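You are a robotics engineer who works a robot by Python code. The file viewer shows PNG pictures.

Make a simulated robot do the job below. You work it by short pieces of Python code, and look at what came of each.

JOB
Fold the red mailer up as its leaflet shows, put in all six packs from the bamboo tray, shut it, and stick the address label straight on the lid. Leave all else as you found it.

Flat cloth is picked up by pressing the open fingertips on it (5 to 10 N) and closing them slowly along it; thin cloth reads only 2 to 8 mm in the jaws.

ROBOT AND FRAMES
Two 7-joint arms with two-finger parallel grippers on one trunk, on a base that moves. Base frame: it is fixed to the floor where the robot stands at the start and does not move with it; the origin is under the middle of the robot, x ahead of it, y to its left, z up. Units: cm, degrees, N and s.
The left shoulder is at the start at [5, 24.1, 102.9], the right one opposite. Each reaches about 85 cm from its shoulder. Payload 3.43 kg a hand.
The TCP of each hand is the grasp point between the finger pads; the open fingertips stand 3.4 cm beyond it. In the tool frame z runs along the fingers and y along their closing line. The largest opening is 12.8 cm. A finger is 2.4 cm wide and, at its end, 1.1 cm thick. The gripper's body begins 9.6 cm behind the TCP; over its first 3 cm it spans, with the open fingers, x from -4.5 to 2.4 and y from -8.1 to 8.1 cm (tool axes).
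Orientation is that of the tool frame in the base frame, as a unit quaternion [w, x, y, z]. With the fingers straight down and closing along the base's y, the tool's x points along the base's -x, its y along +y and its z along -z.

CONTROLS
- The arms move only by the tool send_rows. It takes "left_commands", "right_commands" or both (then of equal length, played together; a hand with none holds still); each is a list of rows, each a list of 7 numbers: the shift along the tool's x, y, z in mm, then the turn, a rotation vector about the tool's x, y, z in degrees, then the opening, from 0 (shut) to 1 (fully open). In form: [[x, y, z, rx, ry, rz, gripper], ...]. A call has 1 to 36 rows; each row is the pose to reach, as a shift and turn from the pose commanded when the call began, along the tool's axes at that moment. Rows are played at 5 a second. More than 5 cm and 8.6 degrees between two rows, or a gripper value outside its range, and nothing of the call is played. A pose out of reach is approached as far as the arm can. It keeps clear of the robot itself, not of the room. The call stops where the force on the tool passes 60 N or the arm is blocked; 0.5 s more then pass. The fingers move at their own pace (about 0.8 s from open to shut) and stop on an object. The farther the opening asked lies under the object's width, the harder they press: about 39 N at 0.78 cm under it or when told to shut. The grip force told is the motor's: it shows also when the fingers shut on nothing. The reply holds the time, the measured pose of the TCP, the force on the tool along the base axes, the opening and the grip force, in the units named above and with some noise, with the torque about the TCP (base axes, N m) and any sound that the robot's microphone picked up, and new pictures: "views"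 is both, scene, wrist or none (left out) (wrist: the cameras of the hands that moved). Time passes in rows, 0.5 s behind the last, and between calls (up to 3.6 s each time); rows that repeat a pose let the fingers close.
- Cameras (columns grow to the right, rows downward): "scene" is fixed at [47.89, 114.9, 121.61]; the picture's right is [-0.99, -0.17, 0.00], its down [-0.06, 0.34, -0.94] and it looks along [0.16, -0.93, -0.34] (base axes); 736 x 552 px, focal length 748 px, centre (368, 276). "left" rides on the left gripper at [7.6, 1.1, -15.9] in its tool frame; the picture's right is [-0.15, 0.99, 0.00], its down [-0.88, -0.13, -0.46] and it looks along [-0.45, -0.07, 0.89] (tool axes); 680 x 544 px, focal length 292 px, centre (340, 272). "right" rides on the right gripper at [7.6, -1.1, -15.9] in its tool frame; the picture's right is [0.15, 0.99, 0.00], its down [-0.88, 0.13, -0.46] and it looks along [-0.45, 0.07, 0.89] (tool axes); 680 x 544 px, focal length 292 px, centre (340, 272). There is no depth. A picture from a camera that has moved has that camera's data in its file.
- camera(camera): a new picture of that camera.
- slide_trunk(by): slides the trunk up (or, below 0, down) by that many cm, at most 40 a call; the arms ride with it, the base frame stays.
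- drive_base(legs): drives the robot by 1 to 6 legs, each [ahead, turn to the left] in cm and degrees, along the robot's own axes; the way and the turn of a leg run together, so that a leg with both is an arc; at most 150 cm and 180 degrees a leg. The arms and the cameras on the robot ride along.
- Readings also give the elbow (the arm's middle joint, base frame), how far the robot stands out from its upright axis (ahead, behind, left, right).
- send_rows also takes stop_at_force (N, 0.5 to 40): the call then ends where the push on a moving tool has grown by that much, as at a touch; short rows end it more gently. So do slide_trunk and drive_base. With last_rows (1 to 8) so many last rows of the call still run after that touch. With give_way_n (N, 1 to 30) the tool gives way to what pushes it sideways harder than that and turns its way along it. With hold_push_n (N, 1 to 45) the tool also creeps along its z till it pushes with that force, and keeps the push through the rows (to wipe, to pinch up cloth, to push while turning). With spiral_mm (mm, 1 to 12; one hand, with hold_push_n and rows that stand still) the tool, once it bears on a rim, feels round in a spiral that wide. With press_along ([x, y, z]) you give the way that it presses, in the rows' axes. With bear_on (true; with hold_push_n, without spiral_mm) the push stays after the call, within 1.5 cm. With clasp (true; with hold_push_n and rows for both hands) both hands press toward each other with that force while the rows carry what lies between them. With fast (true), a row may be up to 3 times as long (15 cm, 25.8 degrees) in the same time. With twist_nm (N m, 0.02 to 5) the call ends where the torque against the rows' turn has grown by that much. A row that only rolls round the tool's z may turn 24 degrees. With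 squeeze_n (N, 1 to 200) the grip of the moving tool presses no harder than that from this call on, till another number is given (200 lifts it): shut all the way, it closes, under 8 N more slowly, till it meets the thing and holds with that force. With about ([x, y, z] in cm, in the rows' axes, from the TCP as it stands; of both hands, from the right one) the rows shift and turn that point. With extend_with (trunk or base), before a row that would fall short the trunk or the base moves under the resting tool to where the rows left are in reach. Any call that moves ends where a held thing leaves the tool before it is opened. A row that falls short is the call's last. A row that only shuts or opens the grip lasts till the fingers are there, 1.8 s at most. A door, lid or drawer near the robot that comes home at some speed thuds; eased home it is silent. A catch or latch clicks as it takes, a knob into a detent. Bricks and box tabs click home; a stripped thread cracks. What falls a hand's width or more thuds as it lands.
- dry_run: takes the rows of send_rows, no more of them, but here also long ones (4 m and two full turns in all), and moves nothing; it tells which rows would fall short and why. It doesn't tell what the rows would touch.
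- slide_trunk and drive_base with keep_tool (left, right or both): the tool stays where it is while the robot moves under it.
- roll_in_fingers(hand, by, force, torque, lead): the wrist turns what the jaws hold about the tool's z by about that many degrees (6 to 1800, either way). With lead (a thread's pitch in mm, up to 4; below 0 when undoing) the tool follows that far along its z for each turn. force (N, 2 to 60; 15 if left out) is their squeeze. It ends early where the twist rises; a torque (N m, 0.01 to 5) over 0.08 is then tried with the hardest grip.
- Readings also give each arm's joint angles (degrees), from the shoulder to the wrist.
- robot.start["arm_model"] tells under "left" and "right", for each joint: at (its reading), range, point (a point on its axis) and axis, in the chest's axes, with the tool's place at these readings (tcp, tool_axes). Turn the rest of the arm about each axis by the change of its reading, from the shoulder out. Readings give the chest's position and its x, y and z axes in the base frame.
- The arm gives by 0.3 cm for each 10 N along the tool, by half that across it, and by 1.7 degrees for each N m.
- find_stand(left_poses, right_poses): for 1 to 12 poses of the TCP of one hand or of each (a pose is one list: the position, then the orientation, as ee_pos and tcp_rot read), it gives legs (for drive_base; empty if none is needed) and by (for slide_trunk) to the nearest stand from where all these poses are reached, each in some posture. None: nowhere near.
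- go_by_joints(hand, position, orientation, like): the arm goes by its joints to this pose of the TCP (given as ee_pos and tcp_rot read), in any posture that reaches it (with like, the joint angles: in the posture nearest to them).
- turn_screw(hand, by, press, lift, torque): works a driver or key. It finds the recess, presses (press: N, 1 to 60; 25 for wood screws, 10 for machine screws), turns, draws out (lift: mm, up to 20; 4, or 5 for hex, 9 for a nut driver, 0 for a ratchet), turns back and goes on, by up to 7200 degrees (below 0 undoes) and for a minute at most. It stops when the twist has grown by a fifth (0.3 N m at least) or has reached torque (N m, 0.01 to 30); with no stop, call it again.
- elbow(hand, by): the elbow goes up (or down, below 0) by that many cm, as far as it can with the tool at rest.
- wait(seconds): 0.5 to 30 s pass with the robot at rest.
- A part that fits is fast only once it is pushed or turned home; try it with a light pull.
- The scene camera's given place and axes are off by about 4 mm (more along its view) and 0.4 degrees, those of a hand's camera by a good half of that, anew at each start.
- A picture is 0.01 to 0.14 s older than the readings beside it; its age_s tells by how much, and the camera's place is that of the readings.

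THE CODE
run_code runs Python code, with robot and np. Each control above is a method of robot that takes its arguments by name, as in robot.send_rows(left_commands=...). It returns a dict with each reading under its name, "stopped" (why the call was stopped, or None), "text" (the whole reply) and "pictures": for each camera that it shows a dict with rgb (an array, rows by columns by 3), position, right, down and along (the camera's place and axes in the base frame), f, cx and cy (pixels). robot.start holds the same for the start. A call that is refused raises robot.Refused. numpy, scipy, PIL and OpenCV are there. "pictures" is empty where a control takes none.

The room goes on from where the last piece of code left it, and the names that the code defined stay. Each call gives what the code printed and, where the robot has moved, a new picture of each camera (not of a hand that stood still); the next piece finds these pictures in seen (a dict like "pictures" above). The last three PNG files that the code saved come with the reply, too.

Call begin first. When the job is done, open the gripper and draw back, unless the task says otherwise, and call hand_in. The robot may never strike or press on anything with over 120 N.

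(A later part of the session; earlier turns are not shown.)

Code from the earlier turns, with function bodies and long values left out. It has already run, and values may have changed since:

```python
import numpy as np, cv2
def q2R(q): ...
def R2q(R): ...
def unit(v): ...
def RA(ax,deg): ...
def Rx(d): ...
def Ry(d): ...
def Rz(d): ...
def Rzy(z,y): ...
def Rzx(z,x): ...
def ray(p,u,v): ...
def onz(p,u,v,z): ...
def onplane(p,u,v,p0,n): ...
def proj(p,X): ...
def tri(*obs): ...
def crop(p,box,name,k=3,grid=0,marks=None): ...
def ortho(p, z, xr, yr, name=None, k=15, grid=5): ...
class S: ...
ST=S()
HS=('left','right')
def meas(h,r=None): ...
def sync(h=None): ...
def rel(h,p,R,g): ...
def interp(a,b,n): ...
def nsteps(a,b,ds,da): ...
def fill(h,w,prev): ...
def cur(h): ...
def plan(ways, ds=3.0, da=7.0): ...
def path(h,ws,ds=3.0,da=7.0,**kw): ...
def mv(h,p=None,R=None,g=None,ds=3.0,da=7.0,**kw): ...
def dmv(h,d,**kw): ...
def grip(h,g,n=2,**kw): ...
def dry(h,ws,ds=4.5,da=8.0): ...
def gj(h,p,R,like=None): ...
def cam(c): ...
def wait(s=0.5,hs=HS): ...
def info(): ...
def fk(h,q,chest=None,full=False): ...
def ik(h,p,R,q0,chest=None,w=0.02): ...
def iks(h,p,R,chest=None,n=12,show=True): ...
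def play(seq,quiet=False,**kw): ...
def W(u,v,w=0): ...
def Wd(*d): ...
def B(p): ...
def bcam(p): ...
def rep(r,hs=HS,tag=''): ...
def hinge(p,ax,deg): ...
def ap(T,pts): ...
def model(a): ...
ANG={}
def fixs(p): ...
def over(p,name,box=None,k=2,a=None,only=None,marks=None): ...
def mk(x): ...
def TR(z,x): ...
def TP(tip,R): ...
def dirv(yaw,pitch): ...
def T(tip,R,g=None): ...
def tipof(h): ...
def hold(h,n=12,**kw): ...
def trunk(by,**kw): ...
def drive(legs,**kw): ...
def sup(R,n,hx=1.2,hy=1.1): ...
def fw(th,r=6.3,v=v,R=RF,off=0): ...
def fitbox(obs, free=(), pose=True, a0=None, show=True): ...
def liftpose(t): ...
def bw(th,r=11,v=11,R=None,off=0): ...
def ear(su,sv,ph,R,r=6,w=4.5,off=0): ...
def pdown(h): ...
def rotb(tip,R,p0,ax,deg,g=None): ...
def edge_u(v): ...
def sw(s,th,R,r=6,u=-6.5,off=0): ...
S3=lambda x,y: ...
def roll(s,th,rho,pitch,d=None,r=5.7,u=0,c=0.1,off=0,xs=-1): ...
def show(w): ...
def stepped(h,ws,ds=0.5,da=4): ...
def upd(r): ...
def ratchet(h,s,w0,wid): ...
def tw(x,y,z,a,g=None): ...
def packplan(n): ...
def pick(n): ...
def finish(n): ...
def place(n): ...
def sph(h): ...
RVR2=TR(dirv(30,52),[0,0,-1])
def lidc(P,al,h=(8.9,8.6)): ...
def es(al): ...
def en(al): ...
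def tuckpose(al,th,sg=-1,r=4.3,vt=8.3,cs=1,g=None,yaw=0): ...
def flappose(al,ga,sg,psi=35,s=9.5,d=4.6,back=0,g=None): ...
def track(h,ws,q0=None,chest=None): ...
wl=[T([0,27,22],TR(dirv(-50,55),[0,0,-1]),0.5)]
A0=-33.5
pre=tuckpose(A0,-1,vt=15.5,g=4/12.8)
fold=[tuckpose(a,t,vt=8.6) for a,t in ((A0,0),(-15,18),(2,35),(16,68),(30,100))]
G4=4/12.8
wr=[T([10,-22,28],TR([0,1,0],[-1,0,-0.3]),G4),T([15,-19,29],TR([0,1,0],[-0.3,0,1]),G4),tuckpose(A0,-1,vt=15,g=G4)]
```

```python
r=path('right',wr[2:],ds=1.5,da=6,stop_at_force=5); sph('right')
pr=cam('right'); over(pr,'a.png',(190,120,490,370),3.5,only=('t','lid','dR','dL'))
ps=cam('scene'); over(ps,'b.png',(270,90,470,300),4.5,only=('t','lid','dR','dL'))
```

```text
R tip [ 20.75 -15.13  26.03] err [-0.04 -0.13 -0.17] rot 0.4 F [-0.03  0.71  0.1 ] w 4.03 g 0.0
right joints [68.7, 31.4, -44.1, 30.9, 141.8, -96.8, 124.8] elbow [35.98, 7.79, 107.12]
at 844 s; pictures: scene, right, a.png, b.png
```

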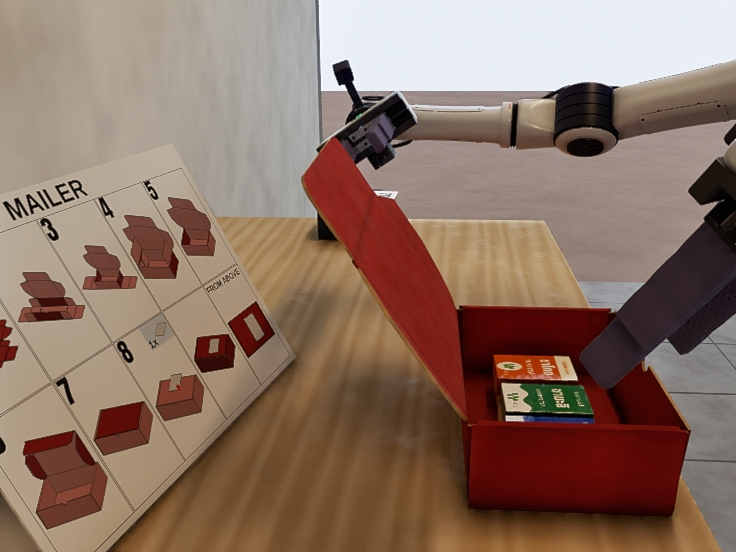

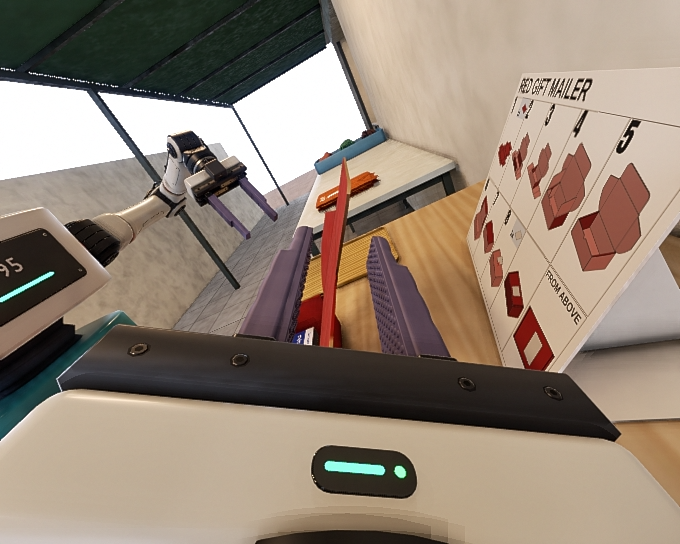

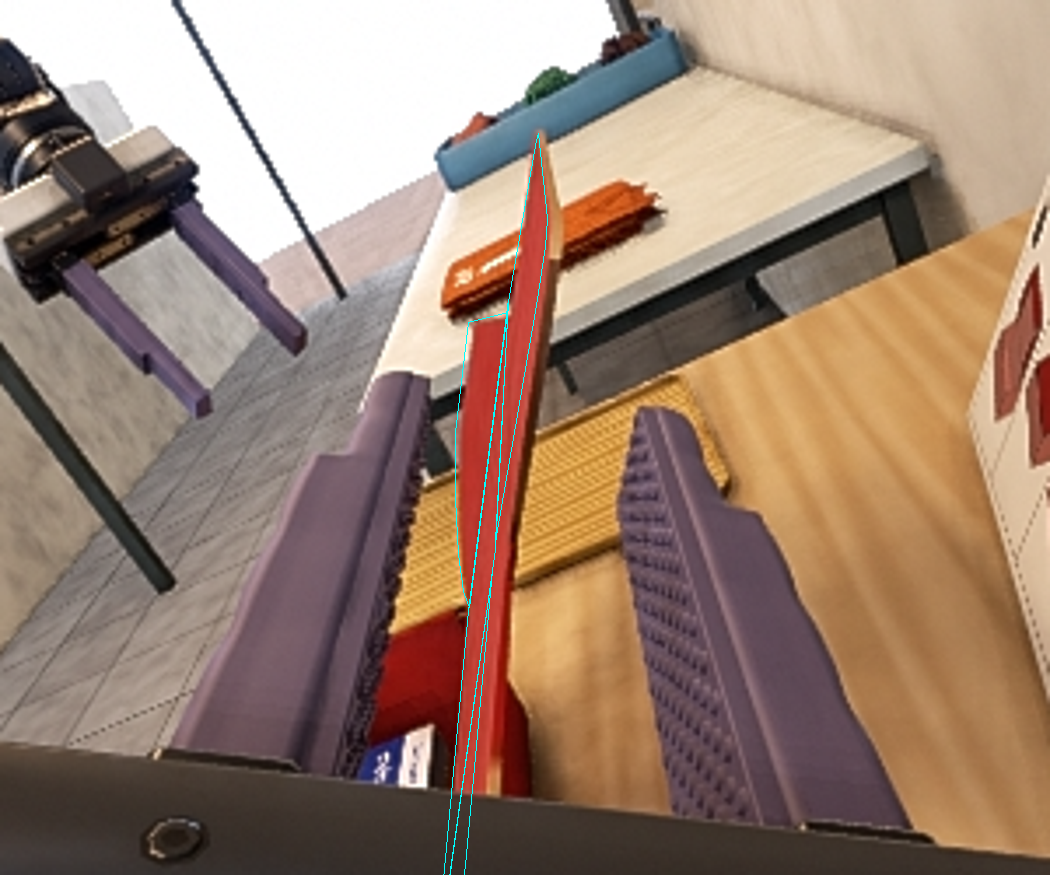

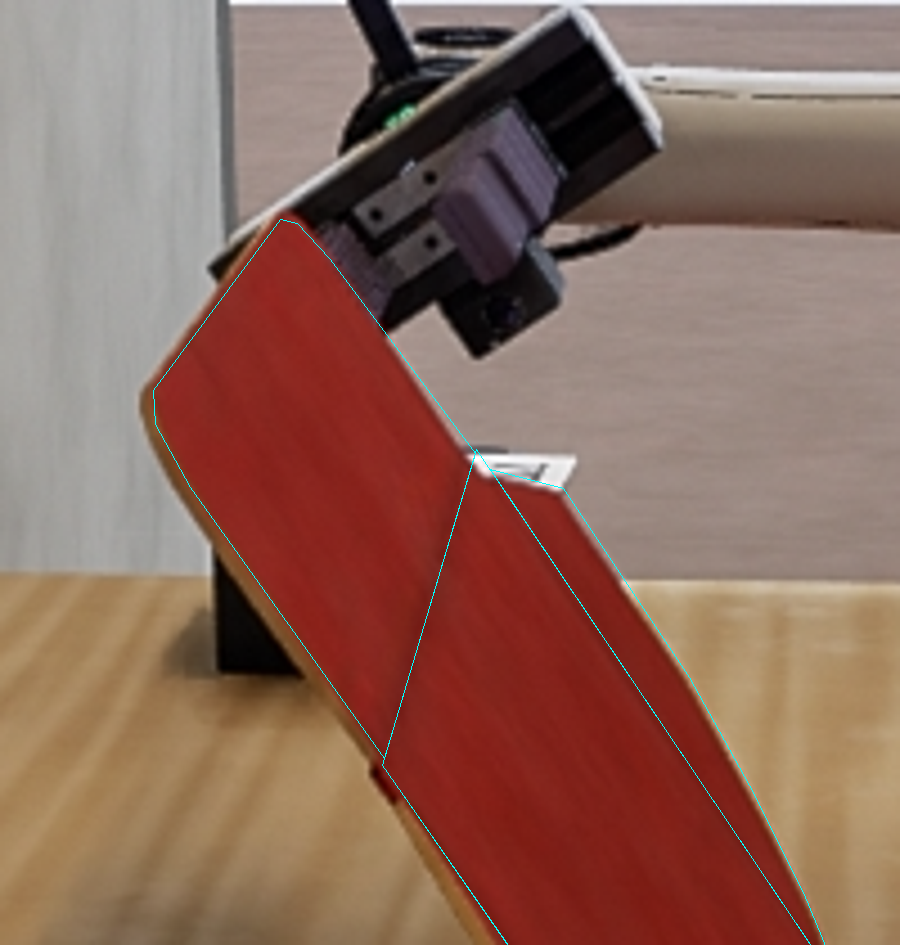

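```python
r=path('right',[tuckpose(A0,-1,vt=8.6)],ds=1.0,stop_at_force=4)
if not r['bad']:
    r=grip('right',0,6,squeeze_n=25)
    seq=[tuckpose(A0+k,-1+k,vt=8.6) for k in np.arange(3,37,3)]
    r=path('right',seq,ds=1.5,da=6.5,stop_at_force=6); wait(0.5,['right']); print(ST.last['right_wrist_torque'])
    a=dict(ANG,lid=A0+36+3,t=35)
    ps=cam('scene'); over(ps,'b.png',(290,60,720,530),2.2,a=a)
```

```text
R tip [20.81 -8.63 25.96] err [-0.01 -0.04 -0.23] rot 0.3 F [-0.15 -0.49  1.  ] w 4.03 g 0.0
 R tip [20.72 -8.69 26.17] err [-0.07 -0.1  -0.03] rot 0.3 F [ 0.59 -0.15  1.  ] w 0.2 g 24.1
 R tip [ 5.46 -8.81 28.67] err [-0.21 -0.23 -0.2 ] rot 0.4 F [-0.97 -1.82  2.8 ] w 0.19 g 24.5
 R tip [ 5.45 -8.81 28.67] err [-0.22 -0.23 -0.2 ] rot 0.4 F [-1.42 -2.28  1.9 ] w 0.22 g 23.9
[0.16, 0.34, 0.34]
at 858 s; pictures: scene, right, b.png
```

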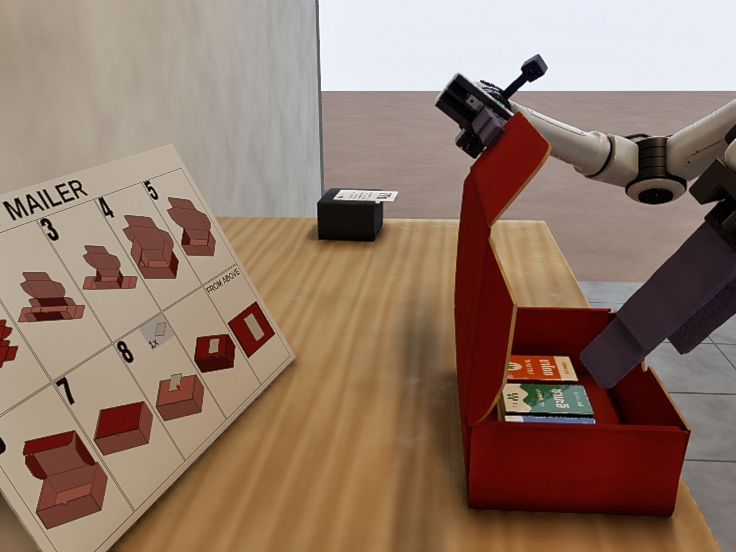

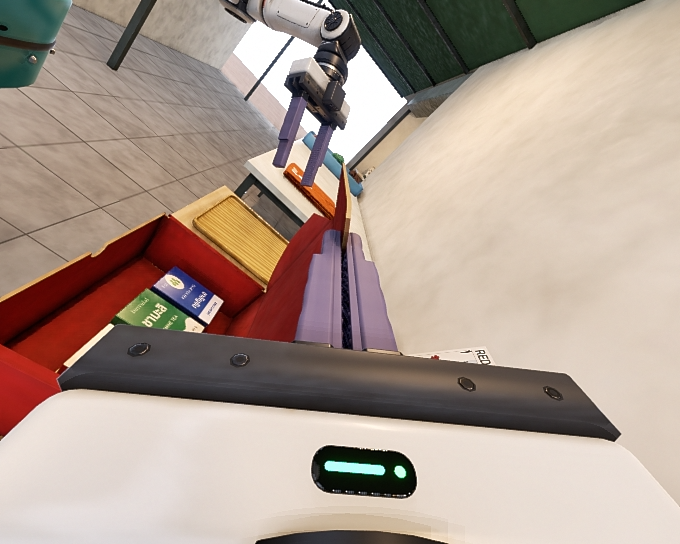

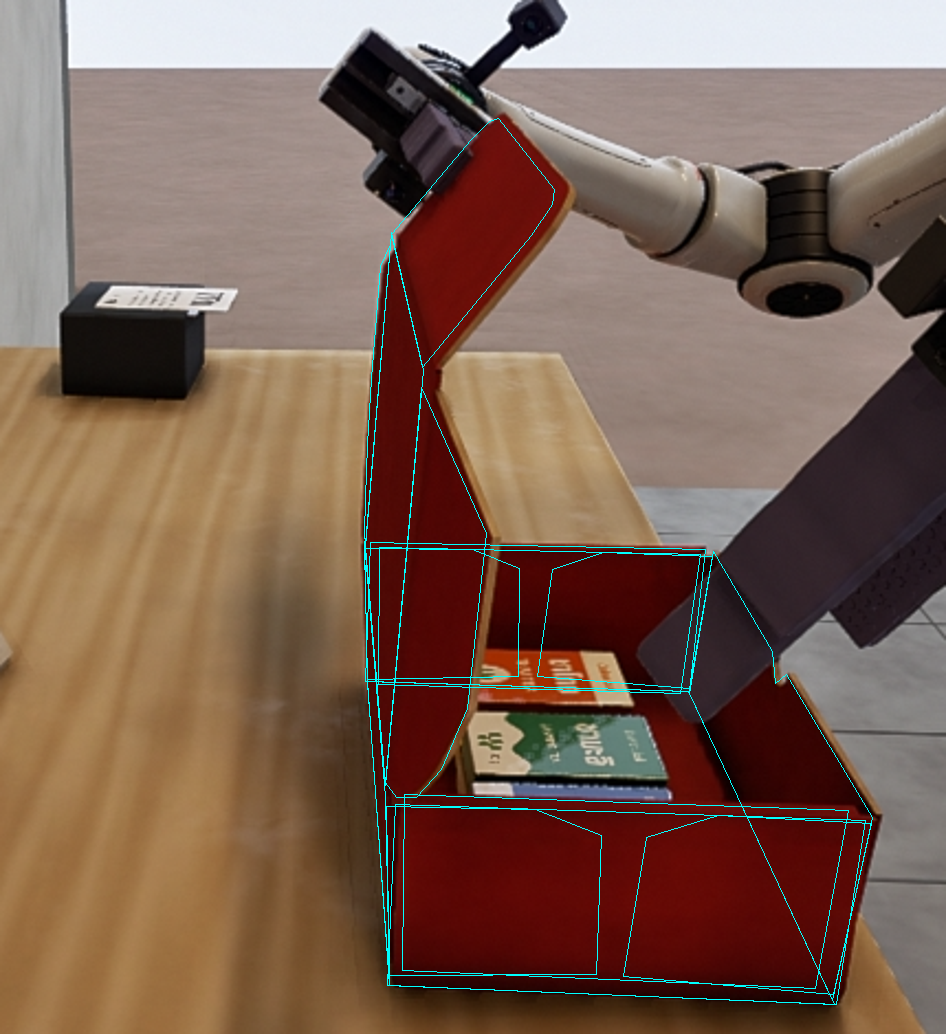

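```python
def lin(a,b,n): return [np.array(a,float)+(np.array(b,float)-a)*k/n for k in range(1,n+1)]
seq=[tuckpose(a,t,vt=8.6) for a,t in lin((2.5,35),(17,70),9)]
r=path('right',seq,ds=1.5,da=6.5,stop_at_force=6); print(ST.last['right_wrist_torque'])
if not r['bad']:
    seq=[tuckpose(a,t,vt=8.6) for a,t in lin((17,70),(28,100),8)]
    r=path('right',seq,ds=1.5,da=6.5,stop_at_force=6); print(ST.last['right_wrist_torque']); sph('right')
a=dict(ANG,lid=31,t=100)
ps=cam('scene'); over(ps,'b.png',(390,60,736,530),2.2,a=a)
```

```text
R tip [-0.3  -8.67 24.77] err [-0.1  -0.08 -0.17] rot 0.1 F [-1.47 -2.88  3.4 ] w 0.22 g 23.9
[0.06, 0.14, 0.1]
 R tip [-2.38 -8.72 20.66] err [-0.09 -0.13 -0.15] rot 0.2 F [-1.57  0.45  2.9 ] w 0.22 g 23.7
[0.14, 0.11, 0.04]
right joints [5.7, 34.1, 2.9, 110.1, 122.6, -80.0, -13.8] elbow [15.15, 2.75, 90.1]
at 863 s; pictures: scene, right, b.png
```

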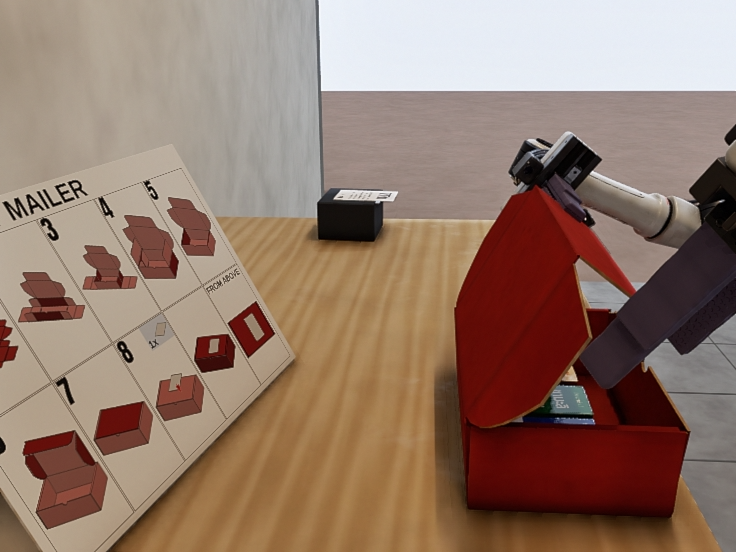

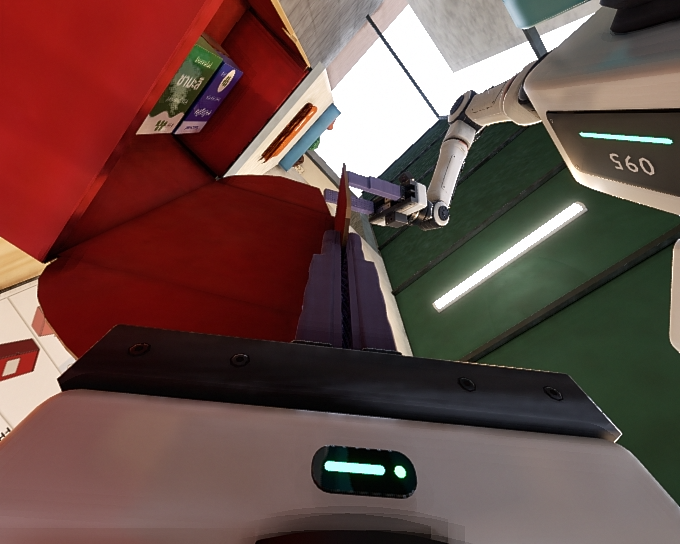

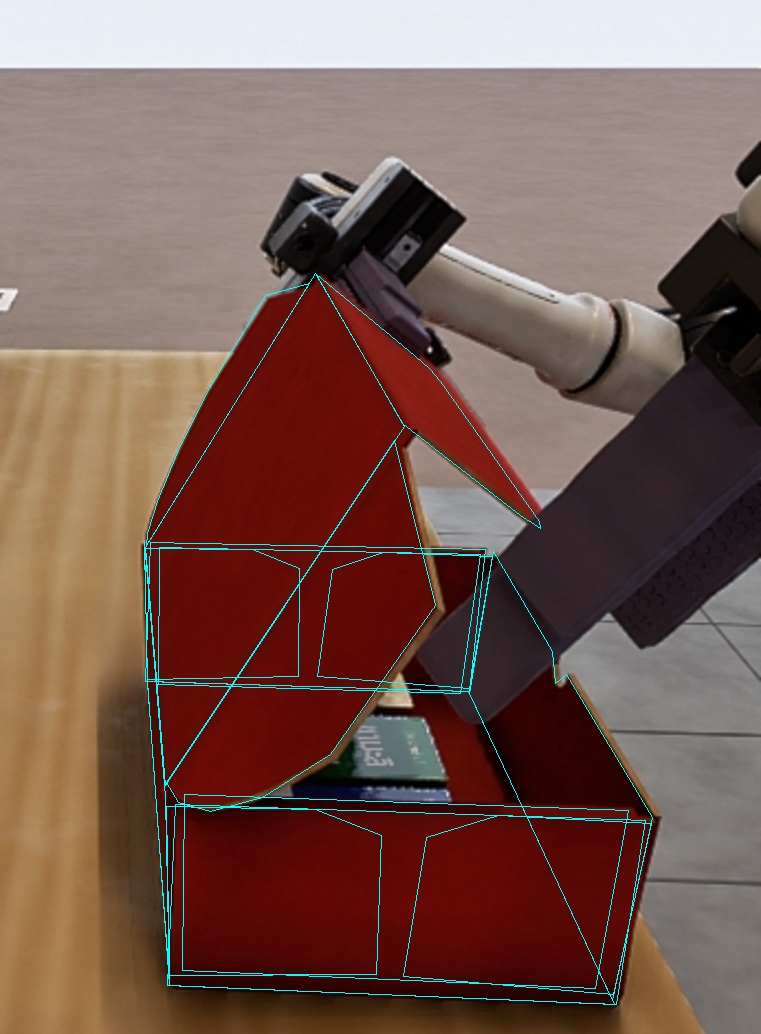

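```python
seq=[tuckpose(a,t,vt=8.6) for a,t in lin((28,100),(-4,68),11)]
r=path('right',seq,ds=1.5,da=6.5,stop_at_force=6); print(ST.last['right_wrist_torque'])
if not r['bad']:
    r=grip('right',5/12.8,5,squeeze_n=200)
    r=path('right',[tuckpose(-4,68,vt=17)],ds=1.5,stop_at_force=5)
ANG.update(lid=-1,t=68)
ps=cam('scene'); over(ps,'b.png',(390,60,736,530),2.2)
pr=cam('right'); over(pr,'a.png',(0,60,500,370),2.2)
```

```text
R tip [ 6.31 -8.75 27.18] err [-0.03 -0.15 -0.1 ] rot 0.4 F [-0.98  0.29  3.5 ] w 0.22 g 23.3
[0.13, -0.1, -0.01]
 R tip [ 6.41 -8.69 27.09] err [ 0.06 -0.08 -0.19] rot 0.1 F [ 0.39 -0.14 -0.2 ] w 5.0 g 0.0
 R tip [  6.23 -17.2   27.25] err [-0.12 -0.22 -0.04] rot 0.1 F [ 0.13 -0.72  0.1 ] w 5.0 g 0.1
at 874 s; pictures: scene, right, b.png, a.png
```

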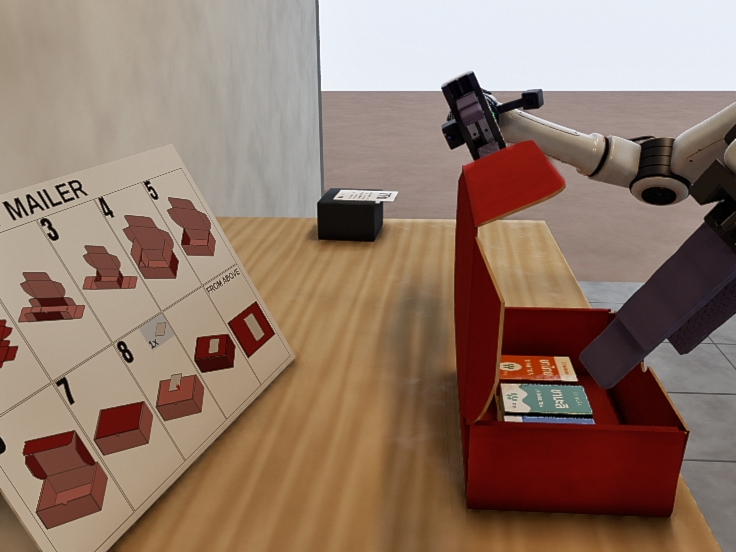

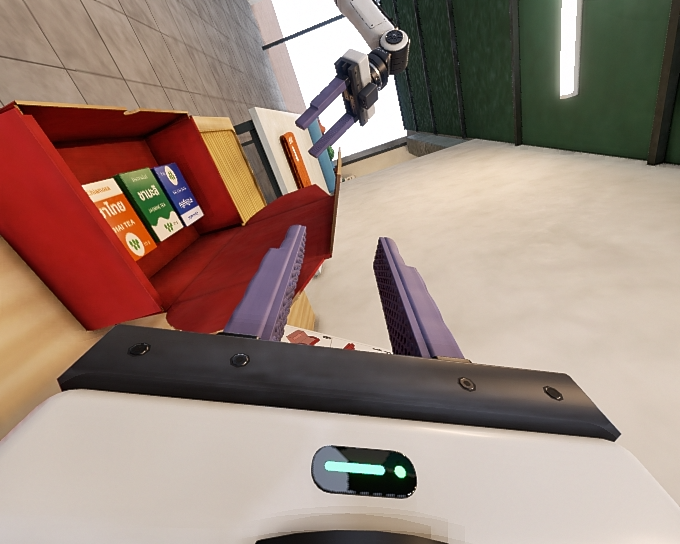

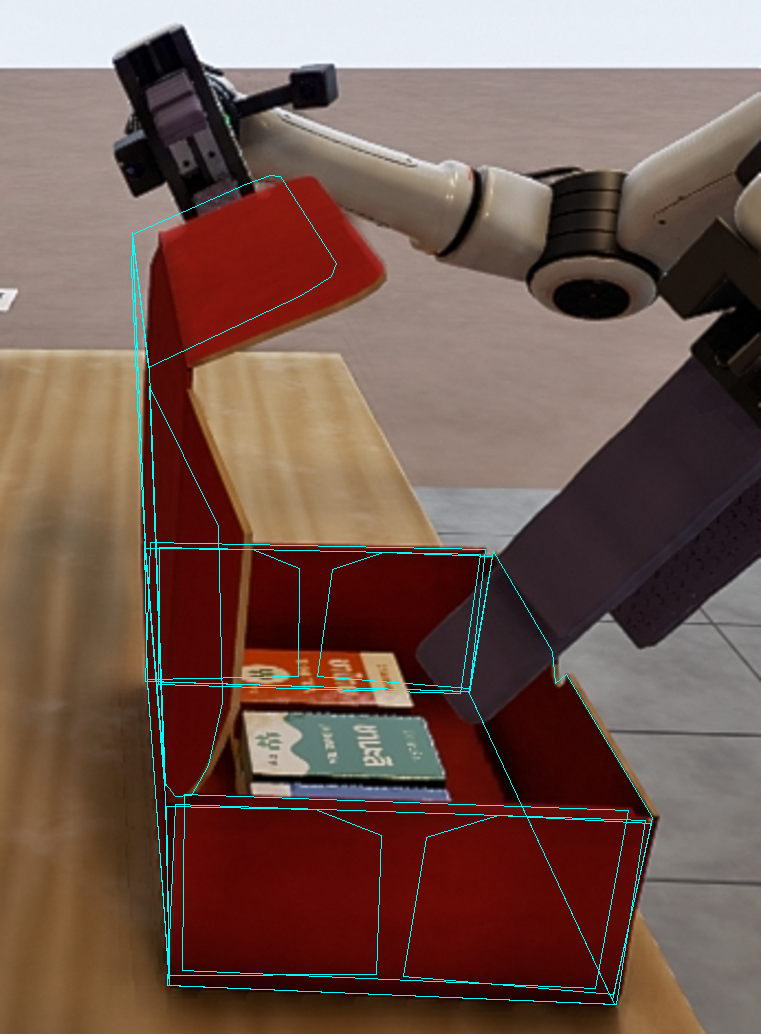

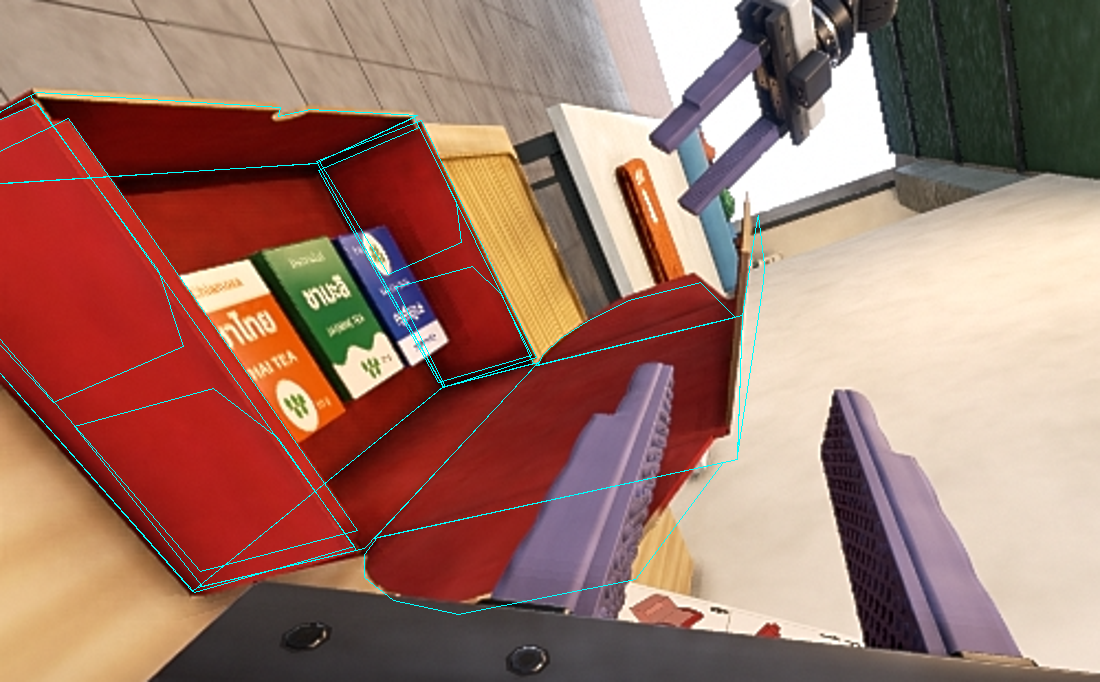

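```python
ANG.update(lid=3.3,t=68)
r=path('right',[tuckpose(-4,68,vt=25)],ds=2.5)
r=drive([[-10,0]]); info()
G3=3.5/12.8
RN=TR([0,0.57,-0.82],[-1,0,0]); LN=TR([0,-0.57,-0.82],[-1,0,0])
wl=[T([1,25,27],LN,G3),flappose(0,15,1,back=8,g=G3)]
wr=[T([1,-25,27],RN,G3),flappose(0,0,-1,back=8,g=G3)]
def b2(sg,g0): return [flappose(a,g,sg) for a,g in ((0,g0),(0,45),(0,94),(20,94),(35,94),(48,94))]
dry('left',wl); dry('right',wr)
track('left',wl+b2(1,15)); track('right',wr+b2(-1,0));
```

```text
R tip [  6.29 -25.22  27.28] err [-0.06 -0.23 -0.01] rot 0.1 F [ 0.59 -0.15  0.8 ] w 5.0 g 0.0
 L tip [-9.81 26.89 22.14] err [-9.76 -1.    0.13] rot 0.3 F [ 0.04 -0.61 -0.1 ] w 6.39 g 0.1
 R tip [ -3.63 -25.52  27.26] err [-9.91 -1.44 -0.03] rot 0.2 F [-0.55 -0.55  0.1 ] w 5.0 g 0.0
[-8.8, 41.71, 6.5]
clock 876.8
left_joint angles [108.3, 86.3, -90.1, 127.2, 107.6, -69.0, -9.3]
left_elbow [-6.67, 97.49, 116.79]
right_joint angles [32.7, 51.7, -6.8, 72.8, 140.9, -98.0, 42.4]
right_elbow [13.56, -4.19, 100.17]
trunk travel left (down, up) [-32.4, 7.7]
robot x, y, heading [-8.8, 41.71, 6.5]
chest position [-8.88, 41.83, 115.38]
stands out [51.0, 28.0, 61.1, 58.3]
every row is in reach
every row is in reach
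   [ 99.  52. -79.  74. 123. -94.  28.] err 0.0 m 21 elb [-26.  49.  39.] wr [ 1. 40. 49.]
   [ 93.  46. -73.  74. 112. -85. -45.] err 0.0 m 30 elb [-24.  47.  37.] wr [ 3. 36. 47.]
   [ 83.  42. -70.  76. 105. -78. -43.] err 0.0 m 37 elb [-22.  45.  33.] wr [ 4. 32. 40.]
   [ 84.  49. -74. 103.  85. -67.   7.] err 0.0 m 41 elb [-25.  48.  34.] wr [-5. 26. 40.]
   [105.  30. -98. 110.  67. -81.  86.] err 0.0 m 34 elb [-19.  40.  42.] wr [-11.  11.  40.]
   [  92.   32. -101.  130.   31.  -93.  104.] err 0.0 m 14 elb [-19.  40.  36.] wr [-21.  11.  31.]
   [  62.   32.  -93.  133.  -10. -102.   94.] err 0.0 m 11 elb [-22.  41.  22.] wr [-25.  11.  23.]
   [ 17.  28. -66. 126. -51. -78.  76.] err 0.0 m 18 elb [-37.  39.   9.] wr [-28.  11.  15.]
   [101.  57. -80.  74. 123. -96.  26.] err 0.0 m 19 elb [-26. -48.  39.] wr [  1. -40.  49.]
   [ 96.  40. -77.  50. 117. -97. -72.] err 0.0 m 18 elb [-20. -41.  39.] wr [  9. -37.  47.]
   [ 87.  39. -73.  59. 113. -88. -67.] err 0.0 m 27 elb [-19. -40.  35.] wr [  9. -32.  40.]
   [ 83.  56. -72. 105.  87. -68.   4.] err 0.0 m 39 elb [-26. -47.  34.] wr [ -5. -26.  40.]
   [104.  37. -97. 114.  66. -82.  85.] err 0.0 m 30 elb [-20. -40.  42.] wr [-11. -11.  40.]
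   [ 89.  40. -98. 134.  29. -94. 101.] err 0.0 m 10 elb [-20. -41.  35.] wr [-21. -11.  31.]
   [ 52.  40. -85. 137. -15. -99.  88.] err 0.0 m 7 elb [-25. -41.  20.] wr [-25. -11.  23.]
   [ 23.  38. -72. 130. -49. -83.  83.] err 0.0 m 14 elb [-34. -40.  12.] wr [-28. -11.  15.]
at 877 s; pictures: scene, right, left
```

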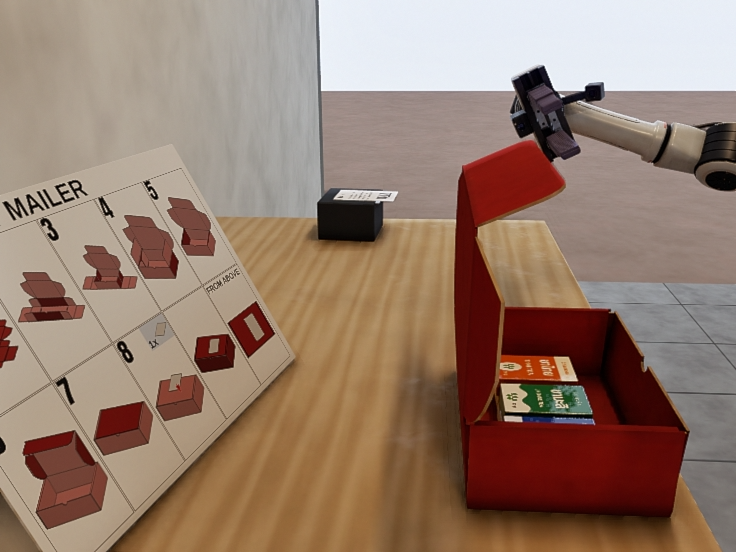

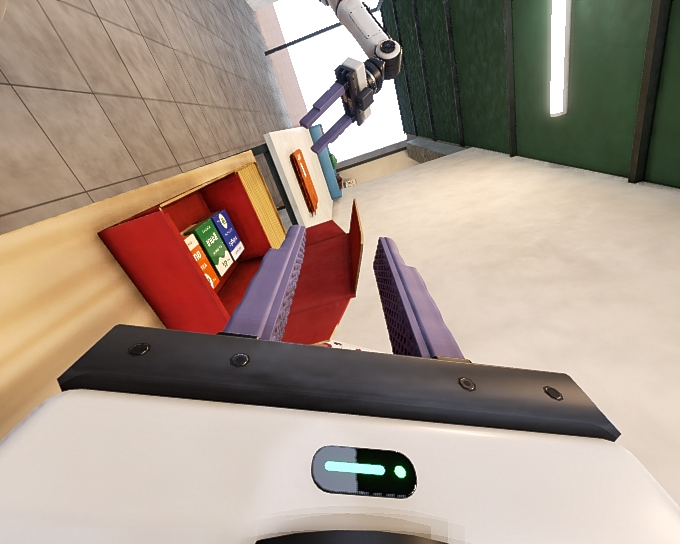

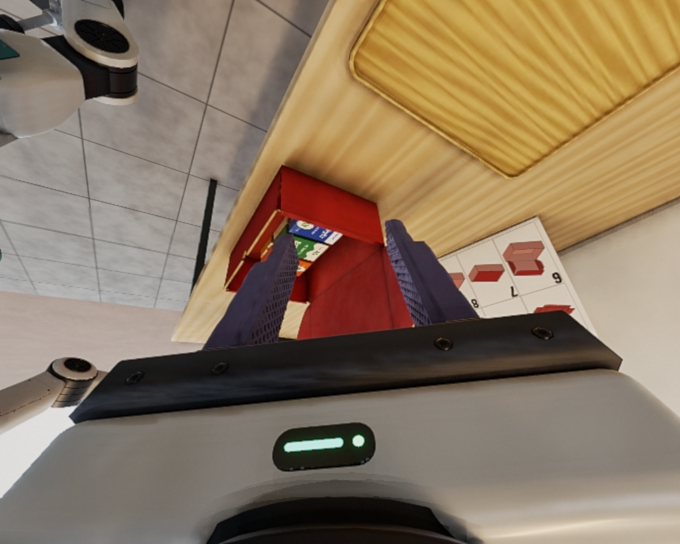

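```python
r=play(plan({'left':wl,'right':wr},ds=2.5,da=8)); sph('left'); sph('right')
def dry2(ways):
    args={}
    for h,ws in ways.items():
        prev=cur(h); rows=[]
        for w in ws: prev=fill(h,w,prev); rows.append(rel(h,*prev))
        args[h+'_commands']=rows
    r=robot.dry_run(**args); print(r['text']); return r
dry2({'left':b2(1,15),'right':b2(-1,0)})
pl=cam('left'); pr=cam('right')
over(pl,'a.png',(170,40,520,370),3); over(pr,'b.png',(170,40,520,370),3)
```

```text
L tip [ 6.83 20.82 24.58] err [ 0.18 -0.25 -0.02] rot 0.2 F [1.22 0.19 0.8 ] w 3.51 g 0.0
 R tip [  9.   -21.45  24.57] err [-0.04 -0.08 -0.04] rot 0.4 F [ 0.2  -0.02 -0.2 ] w 3.49 g 0.0
left joints [99.5, 46.4, -83.6, 73.6, 118.2, -80.8, -47.0] elbow [13.16, 89.93, 118.93]
right joints [85.3, 34.7, -47.7, 49.8, 95.7, -107.2, -68.8] elbow [26.91, 4.99, 114.47]
every row is in reach
at 881 s; pictures: scene, right, left, a.png, b.png
```

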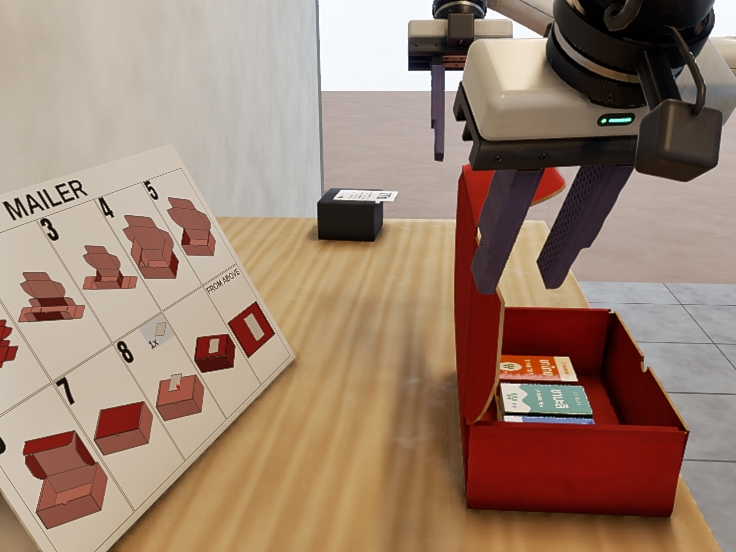

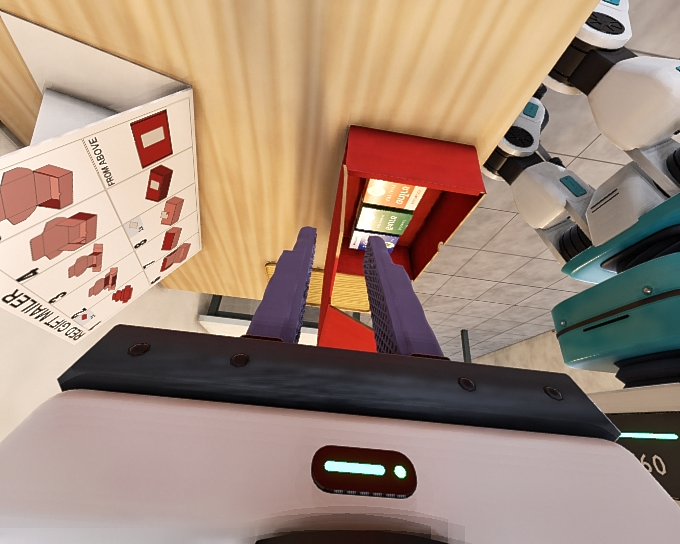

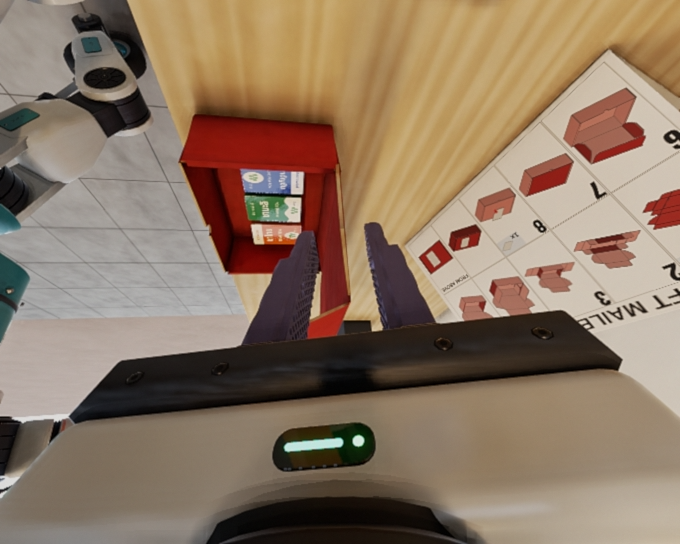

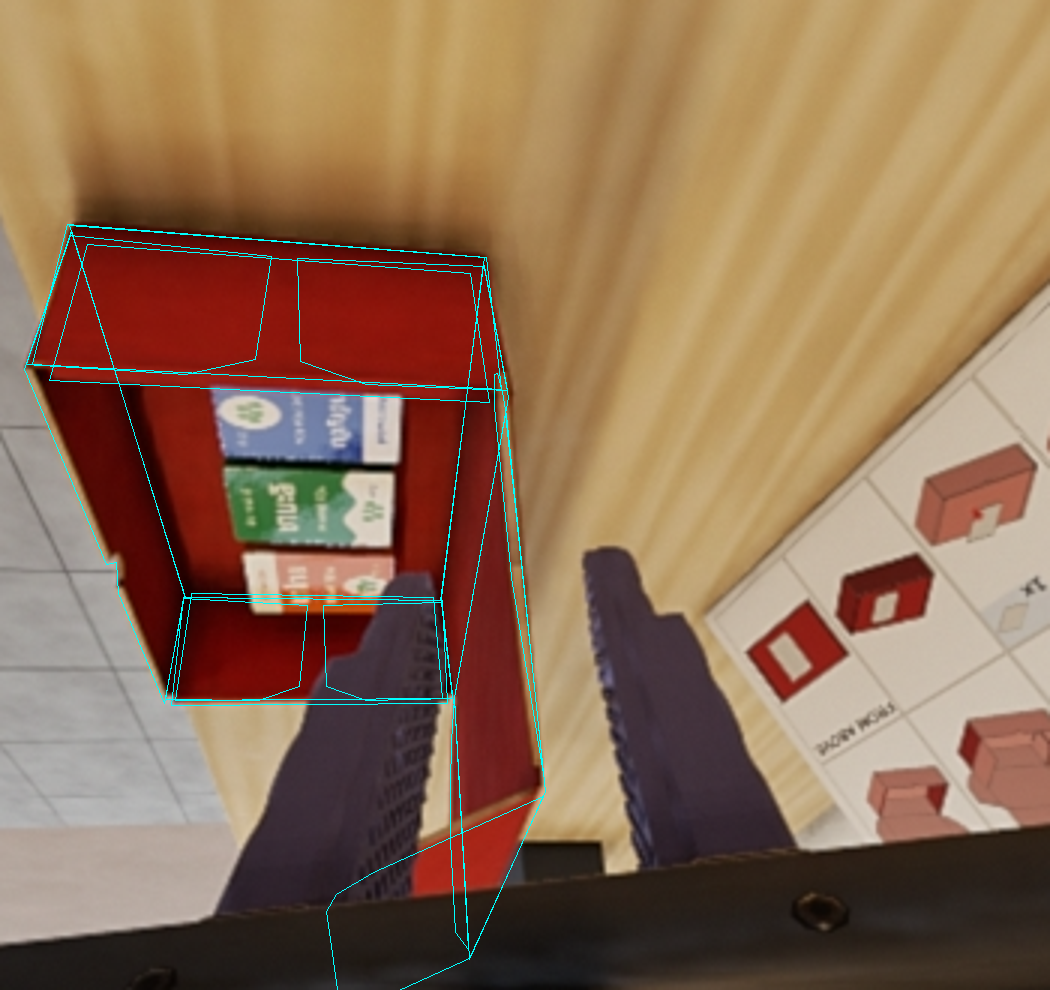

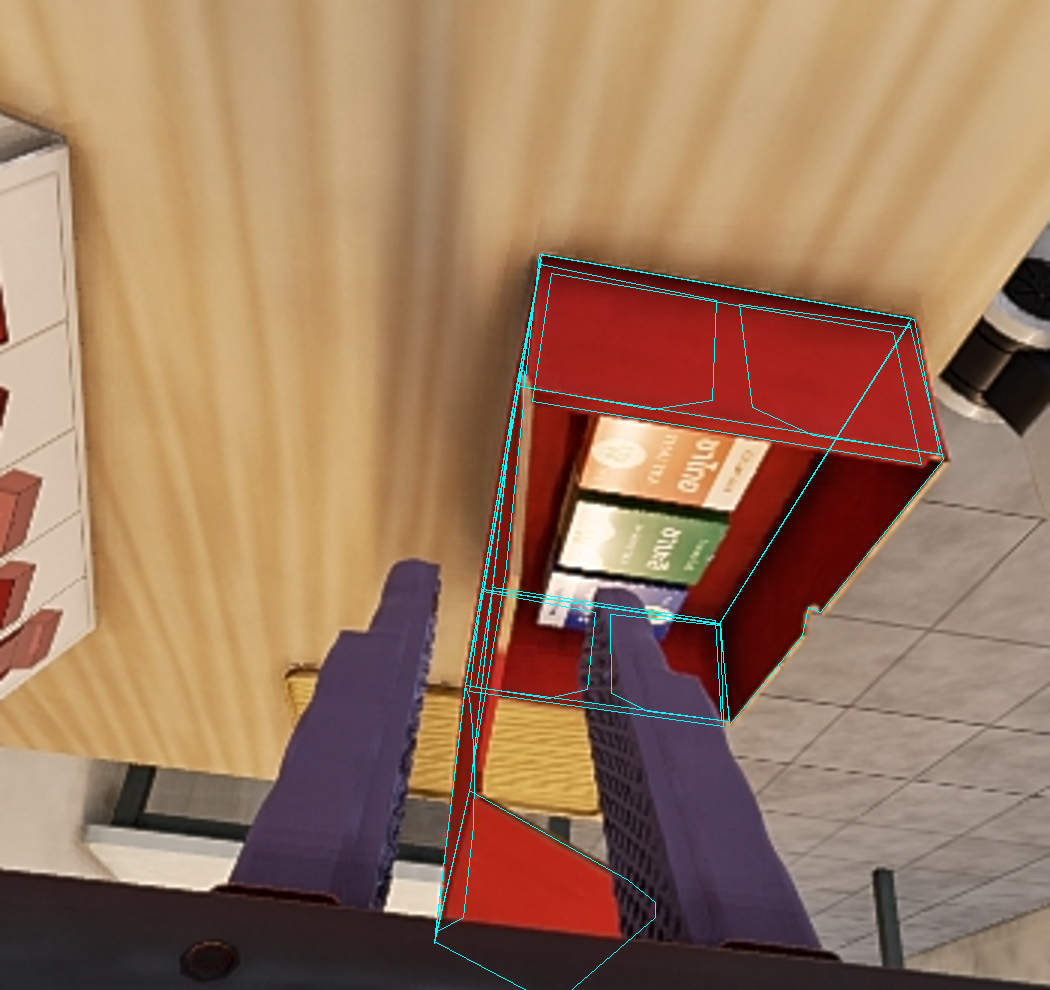

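```python
def both(al,gl,gr=None,**k): return {'left':flappose(al,gl,1,**k),'right':flappose(al,gl if gr is None else gr,-1,**k)}
def way2(L): return {h:[x[h] for x in L] for h in HS}
r=play(plan(way2([both(0,15,0)]),ds=1.0),stop_at_force=4)
if not r['bad']:
    r=play({h:[(ST.cmd[h][0],ST.cmd[h][1],0)]*6 for h in HS},squeeze_n=11)
    r=play(plan(way2([both(0,a,b) for a,b in lin((15,0),(50,50),9)]),ds=1.5,da=6.5),stop_at_force=10)
    for h in HS: print(ST.last[h+'_wrist_torque'])
    pl=cam('left'); pr=cam('right'); a=dict(ANG,dL=50,dR=50)
    over(pl,'a.png',(120,40,570,370),2.4,a=a); over(pr,'b.png',(120,40,570,370),2.4,a=a)
```

```text
L tip [ 7.89 16.58 17.88] err [ 0.04 -0.07 -0.17] rot 0.3 F [-0.46  0.44 -0.1 ] w 3.51 g 0.2
 R tip [  8.88 -16.75  17.94] err [-0.18  0.03 -0.12] rot 0.2 F [ 0.03 -0.71  0.3 ] w 3.49 g 0.0
 L tip [ 7.91 16.57 17.89] err [ 0.05 -0.09 -0.15] rot 0.4 F [-0.15 -0.59 -0.1 ] w 0.28 g 13.0
 R tip [  8.91 -16.75  17.94] err [-0.16  0.02 -0.12] rot 0.3 F [-0.12 -0.19  0.4 ] w 0.26 g 13.0
 L tip [ 5.58 15.13 17.91] err [ 0.06 -0.02 -0.14] rot 0.2 F [1.31 0.08 0.9 ] w 0.28 g 13.0
 R tip [  5.52 -15.15  18.03] err [-0.02 -0.   -0.04] rot 0.4 F [ 0.14 -0.62  0.2 ] w 0.26 g 12.8
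[0.04, -0.01, -0.05]
[-0.03, -0.06, 0.12]
at 891 s; pictures: scene, right, left, a.png, b.png
```

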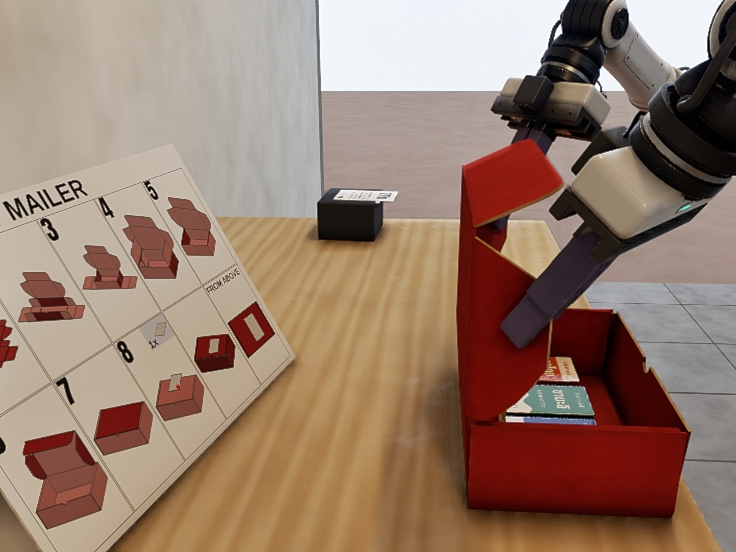

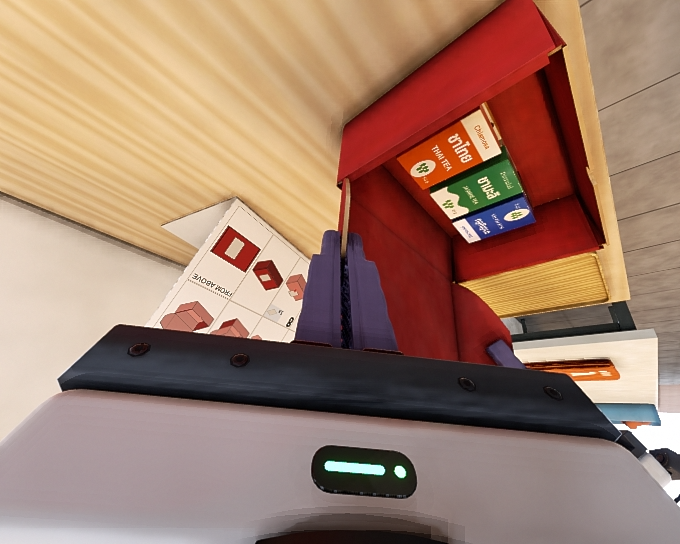

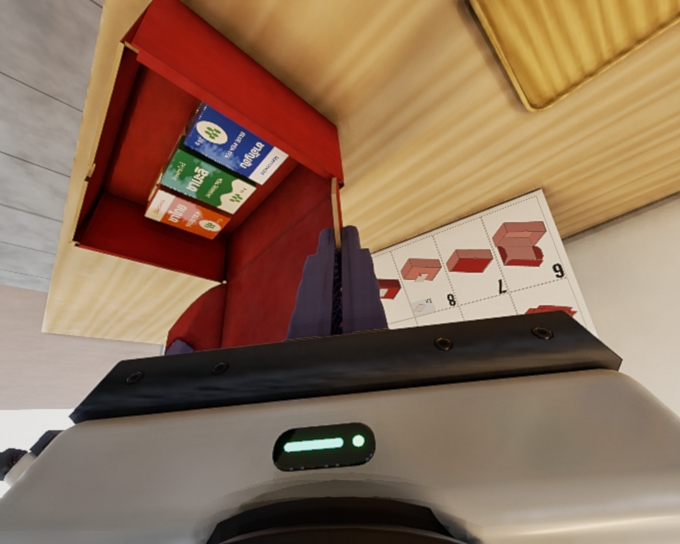

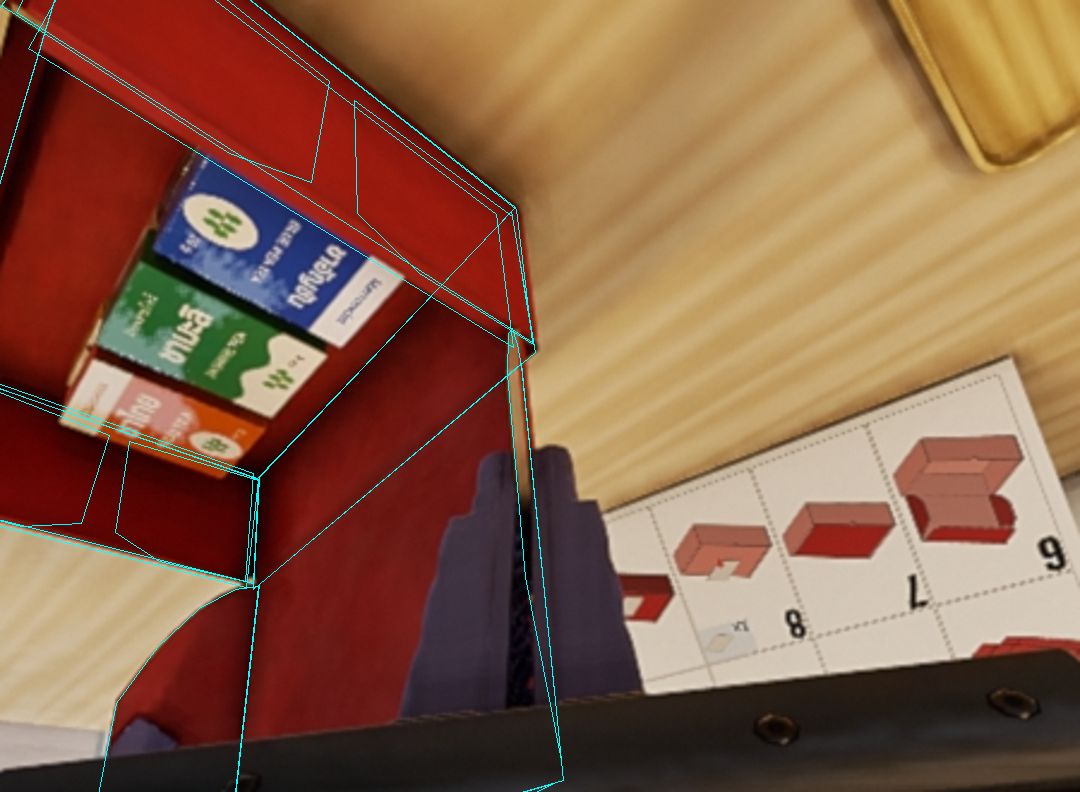

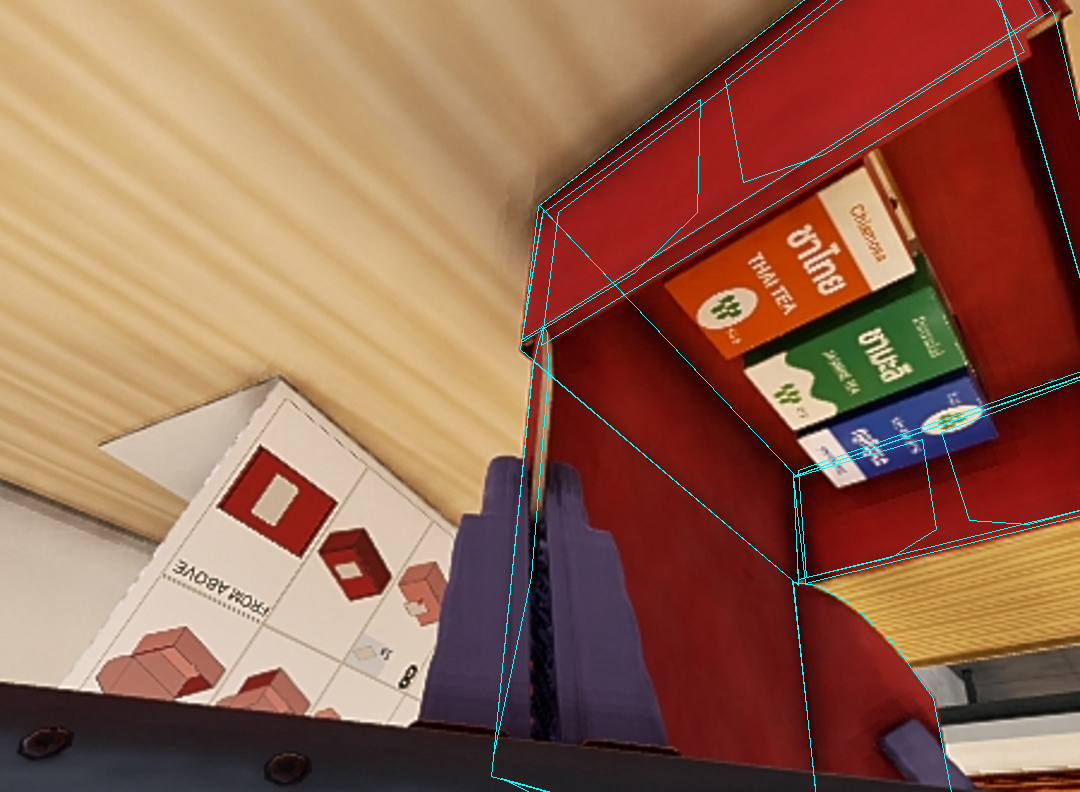

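```python
r=play(plan(way2([both(0,a) for a in np.linspace(54,94,11)]),ds=1.5,da=6.5),stop_at_force=10)
for h in HS: print(ST.last[h+'_wrist_torque']); sph(h)
pl=cam('left'); pr=cam('right'); a=dict(ANG,dL=94,dR=94)
crop(pl,(240,20,440,270),'a.png',4); crop(pr,(240,20,440,270),'b.png',4)
dry2(way2([both(a,94) for a in (10,20,30,40,48)]))
```

```text
L tip [ 4.42 11.8  17.99] err [-0.04 -0.1  -0.07] rot 0.4 F [0.33 1.38 0.8 ] w 0.28 g 13.5
 R tip [  4.41 -11.95  18.2 ] err [-0.07 -0.07  0.13] rot 0.4 F [-0.29 -2.08 -0.4 ] w 0.26 g 13.2
[-0.1, 0.06, -0.01]
left joints [101.6, 29.7, -95.9, 110.3, 64.2, -83.0, 86.1] elbow [18.83, 83.19, 121.5]
[0.04, 0.02, -0.04]
right joints [70.2, 31.8, -59.3, 115.0, 45.7, -105.8, 69.2] elbow [26.25, 6.57, 107.88]
every row is in reach
at 894 s; pictures: scene, right, left, a.png, b.png
```

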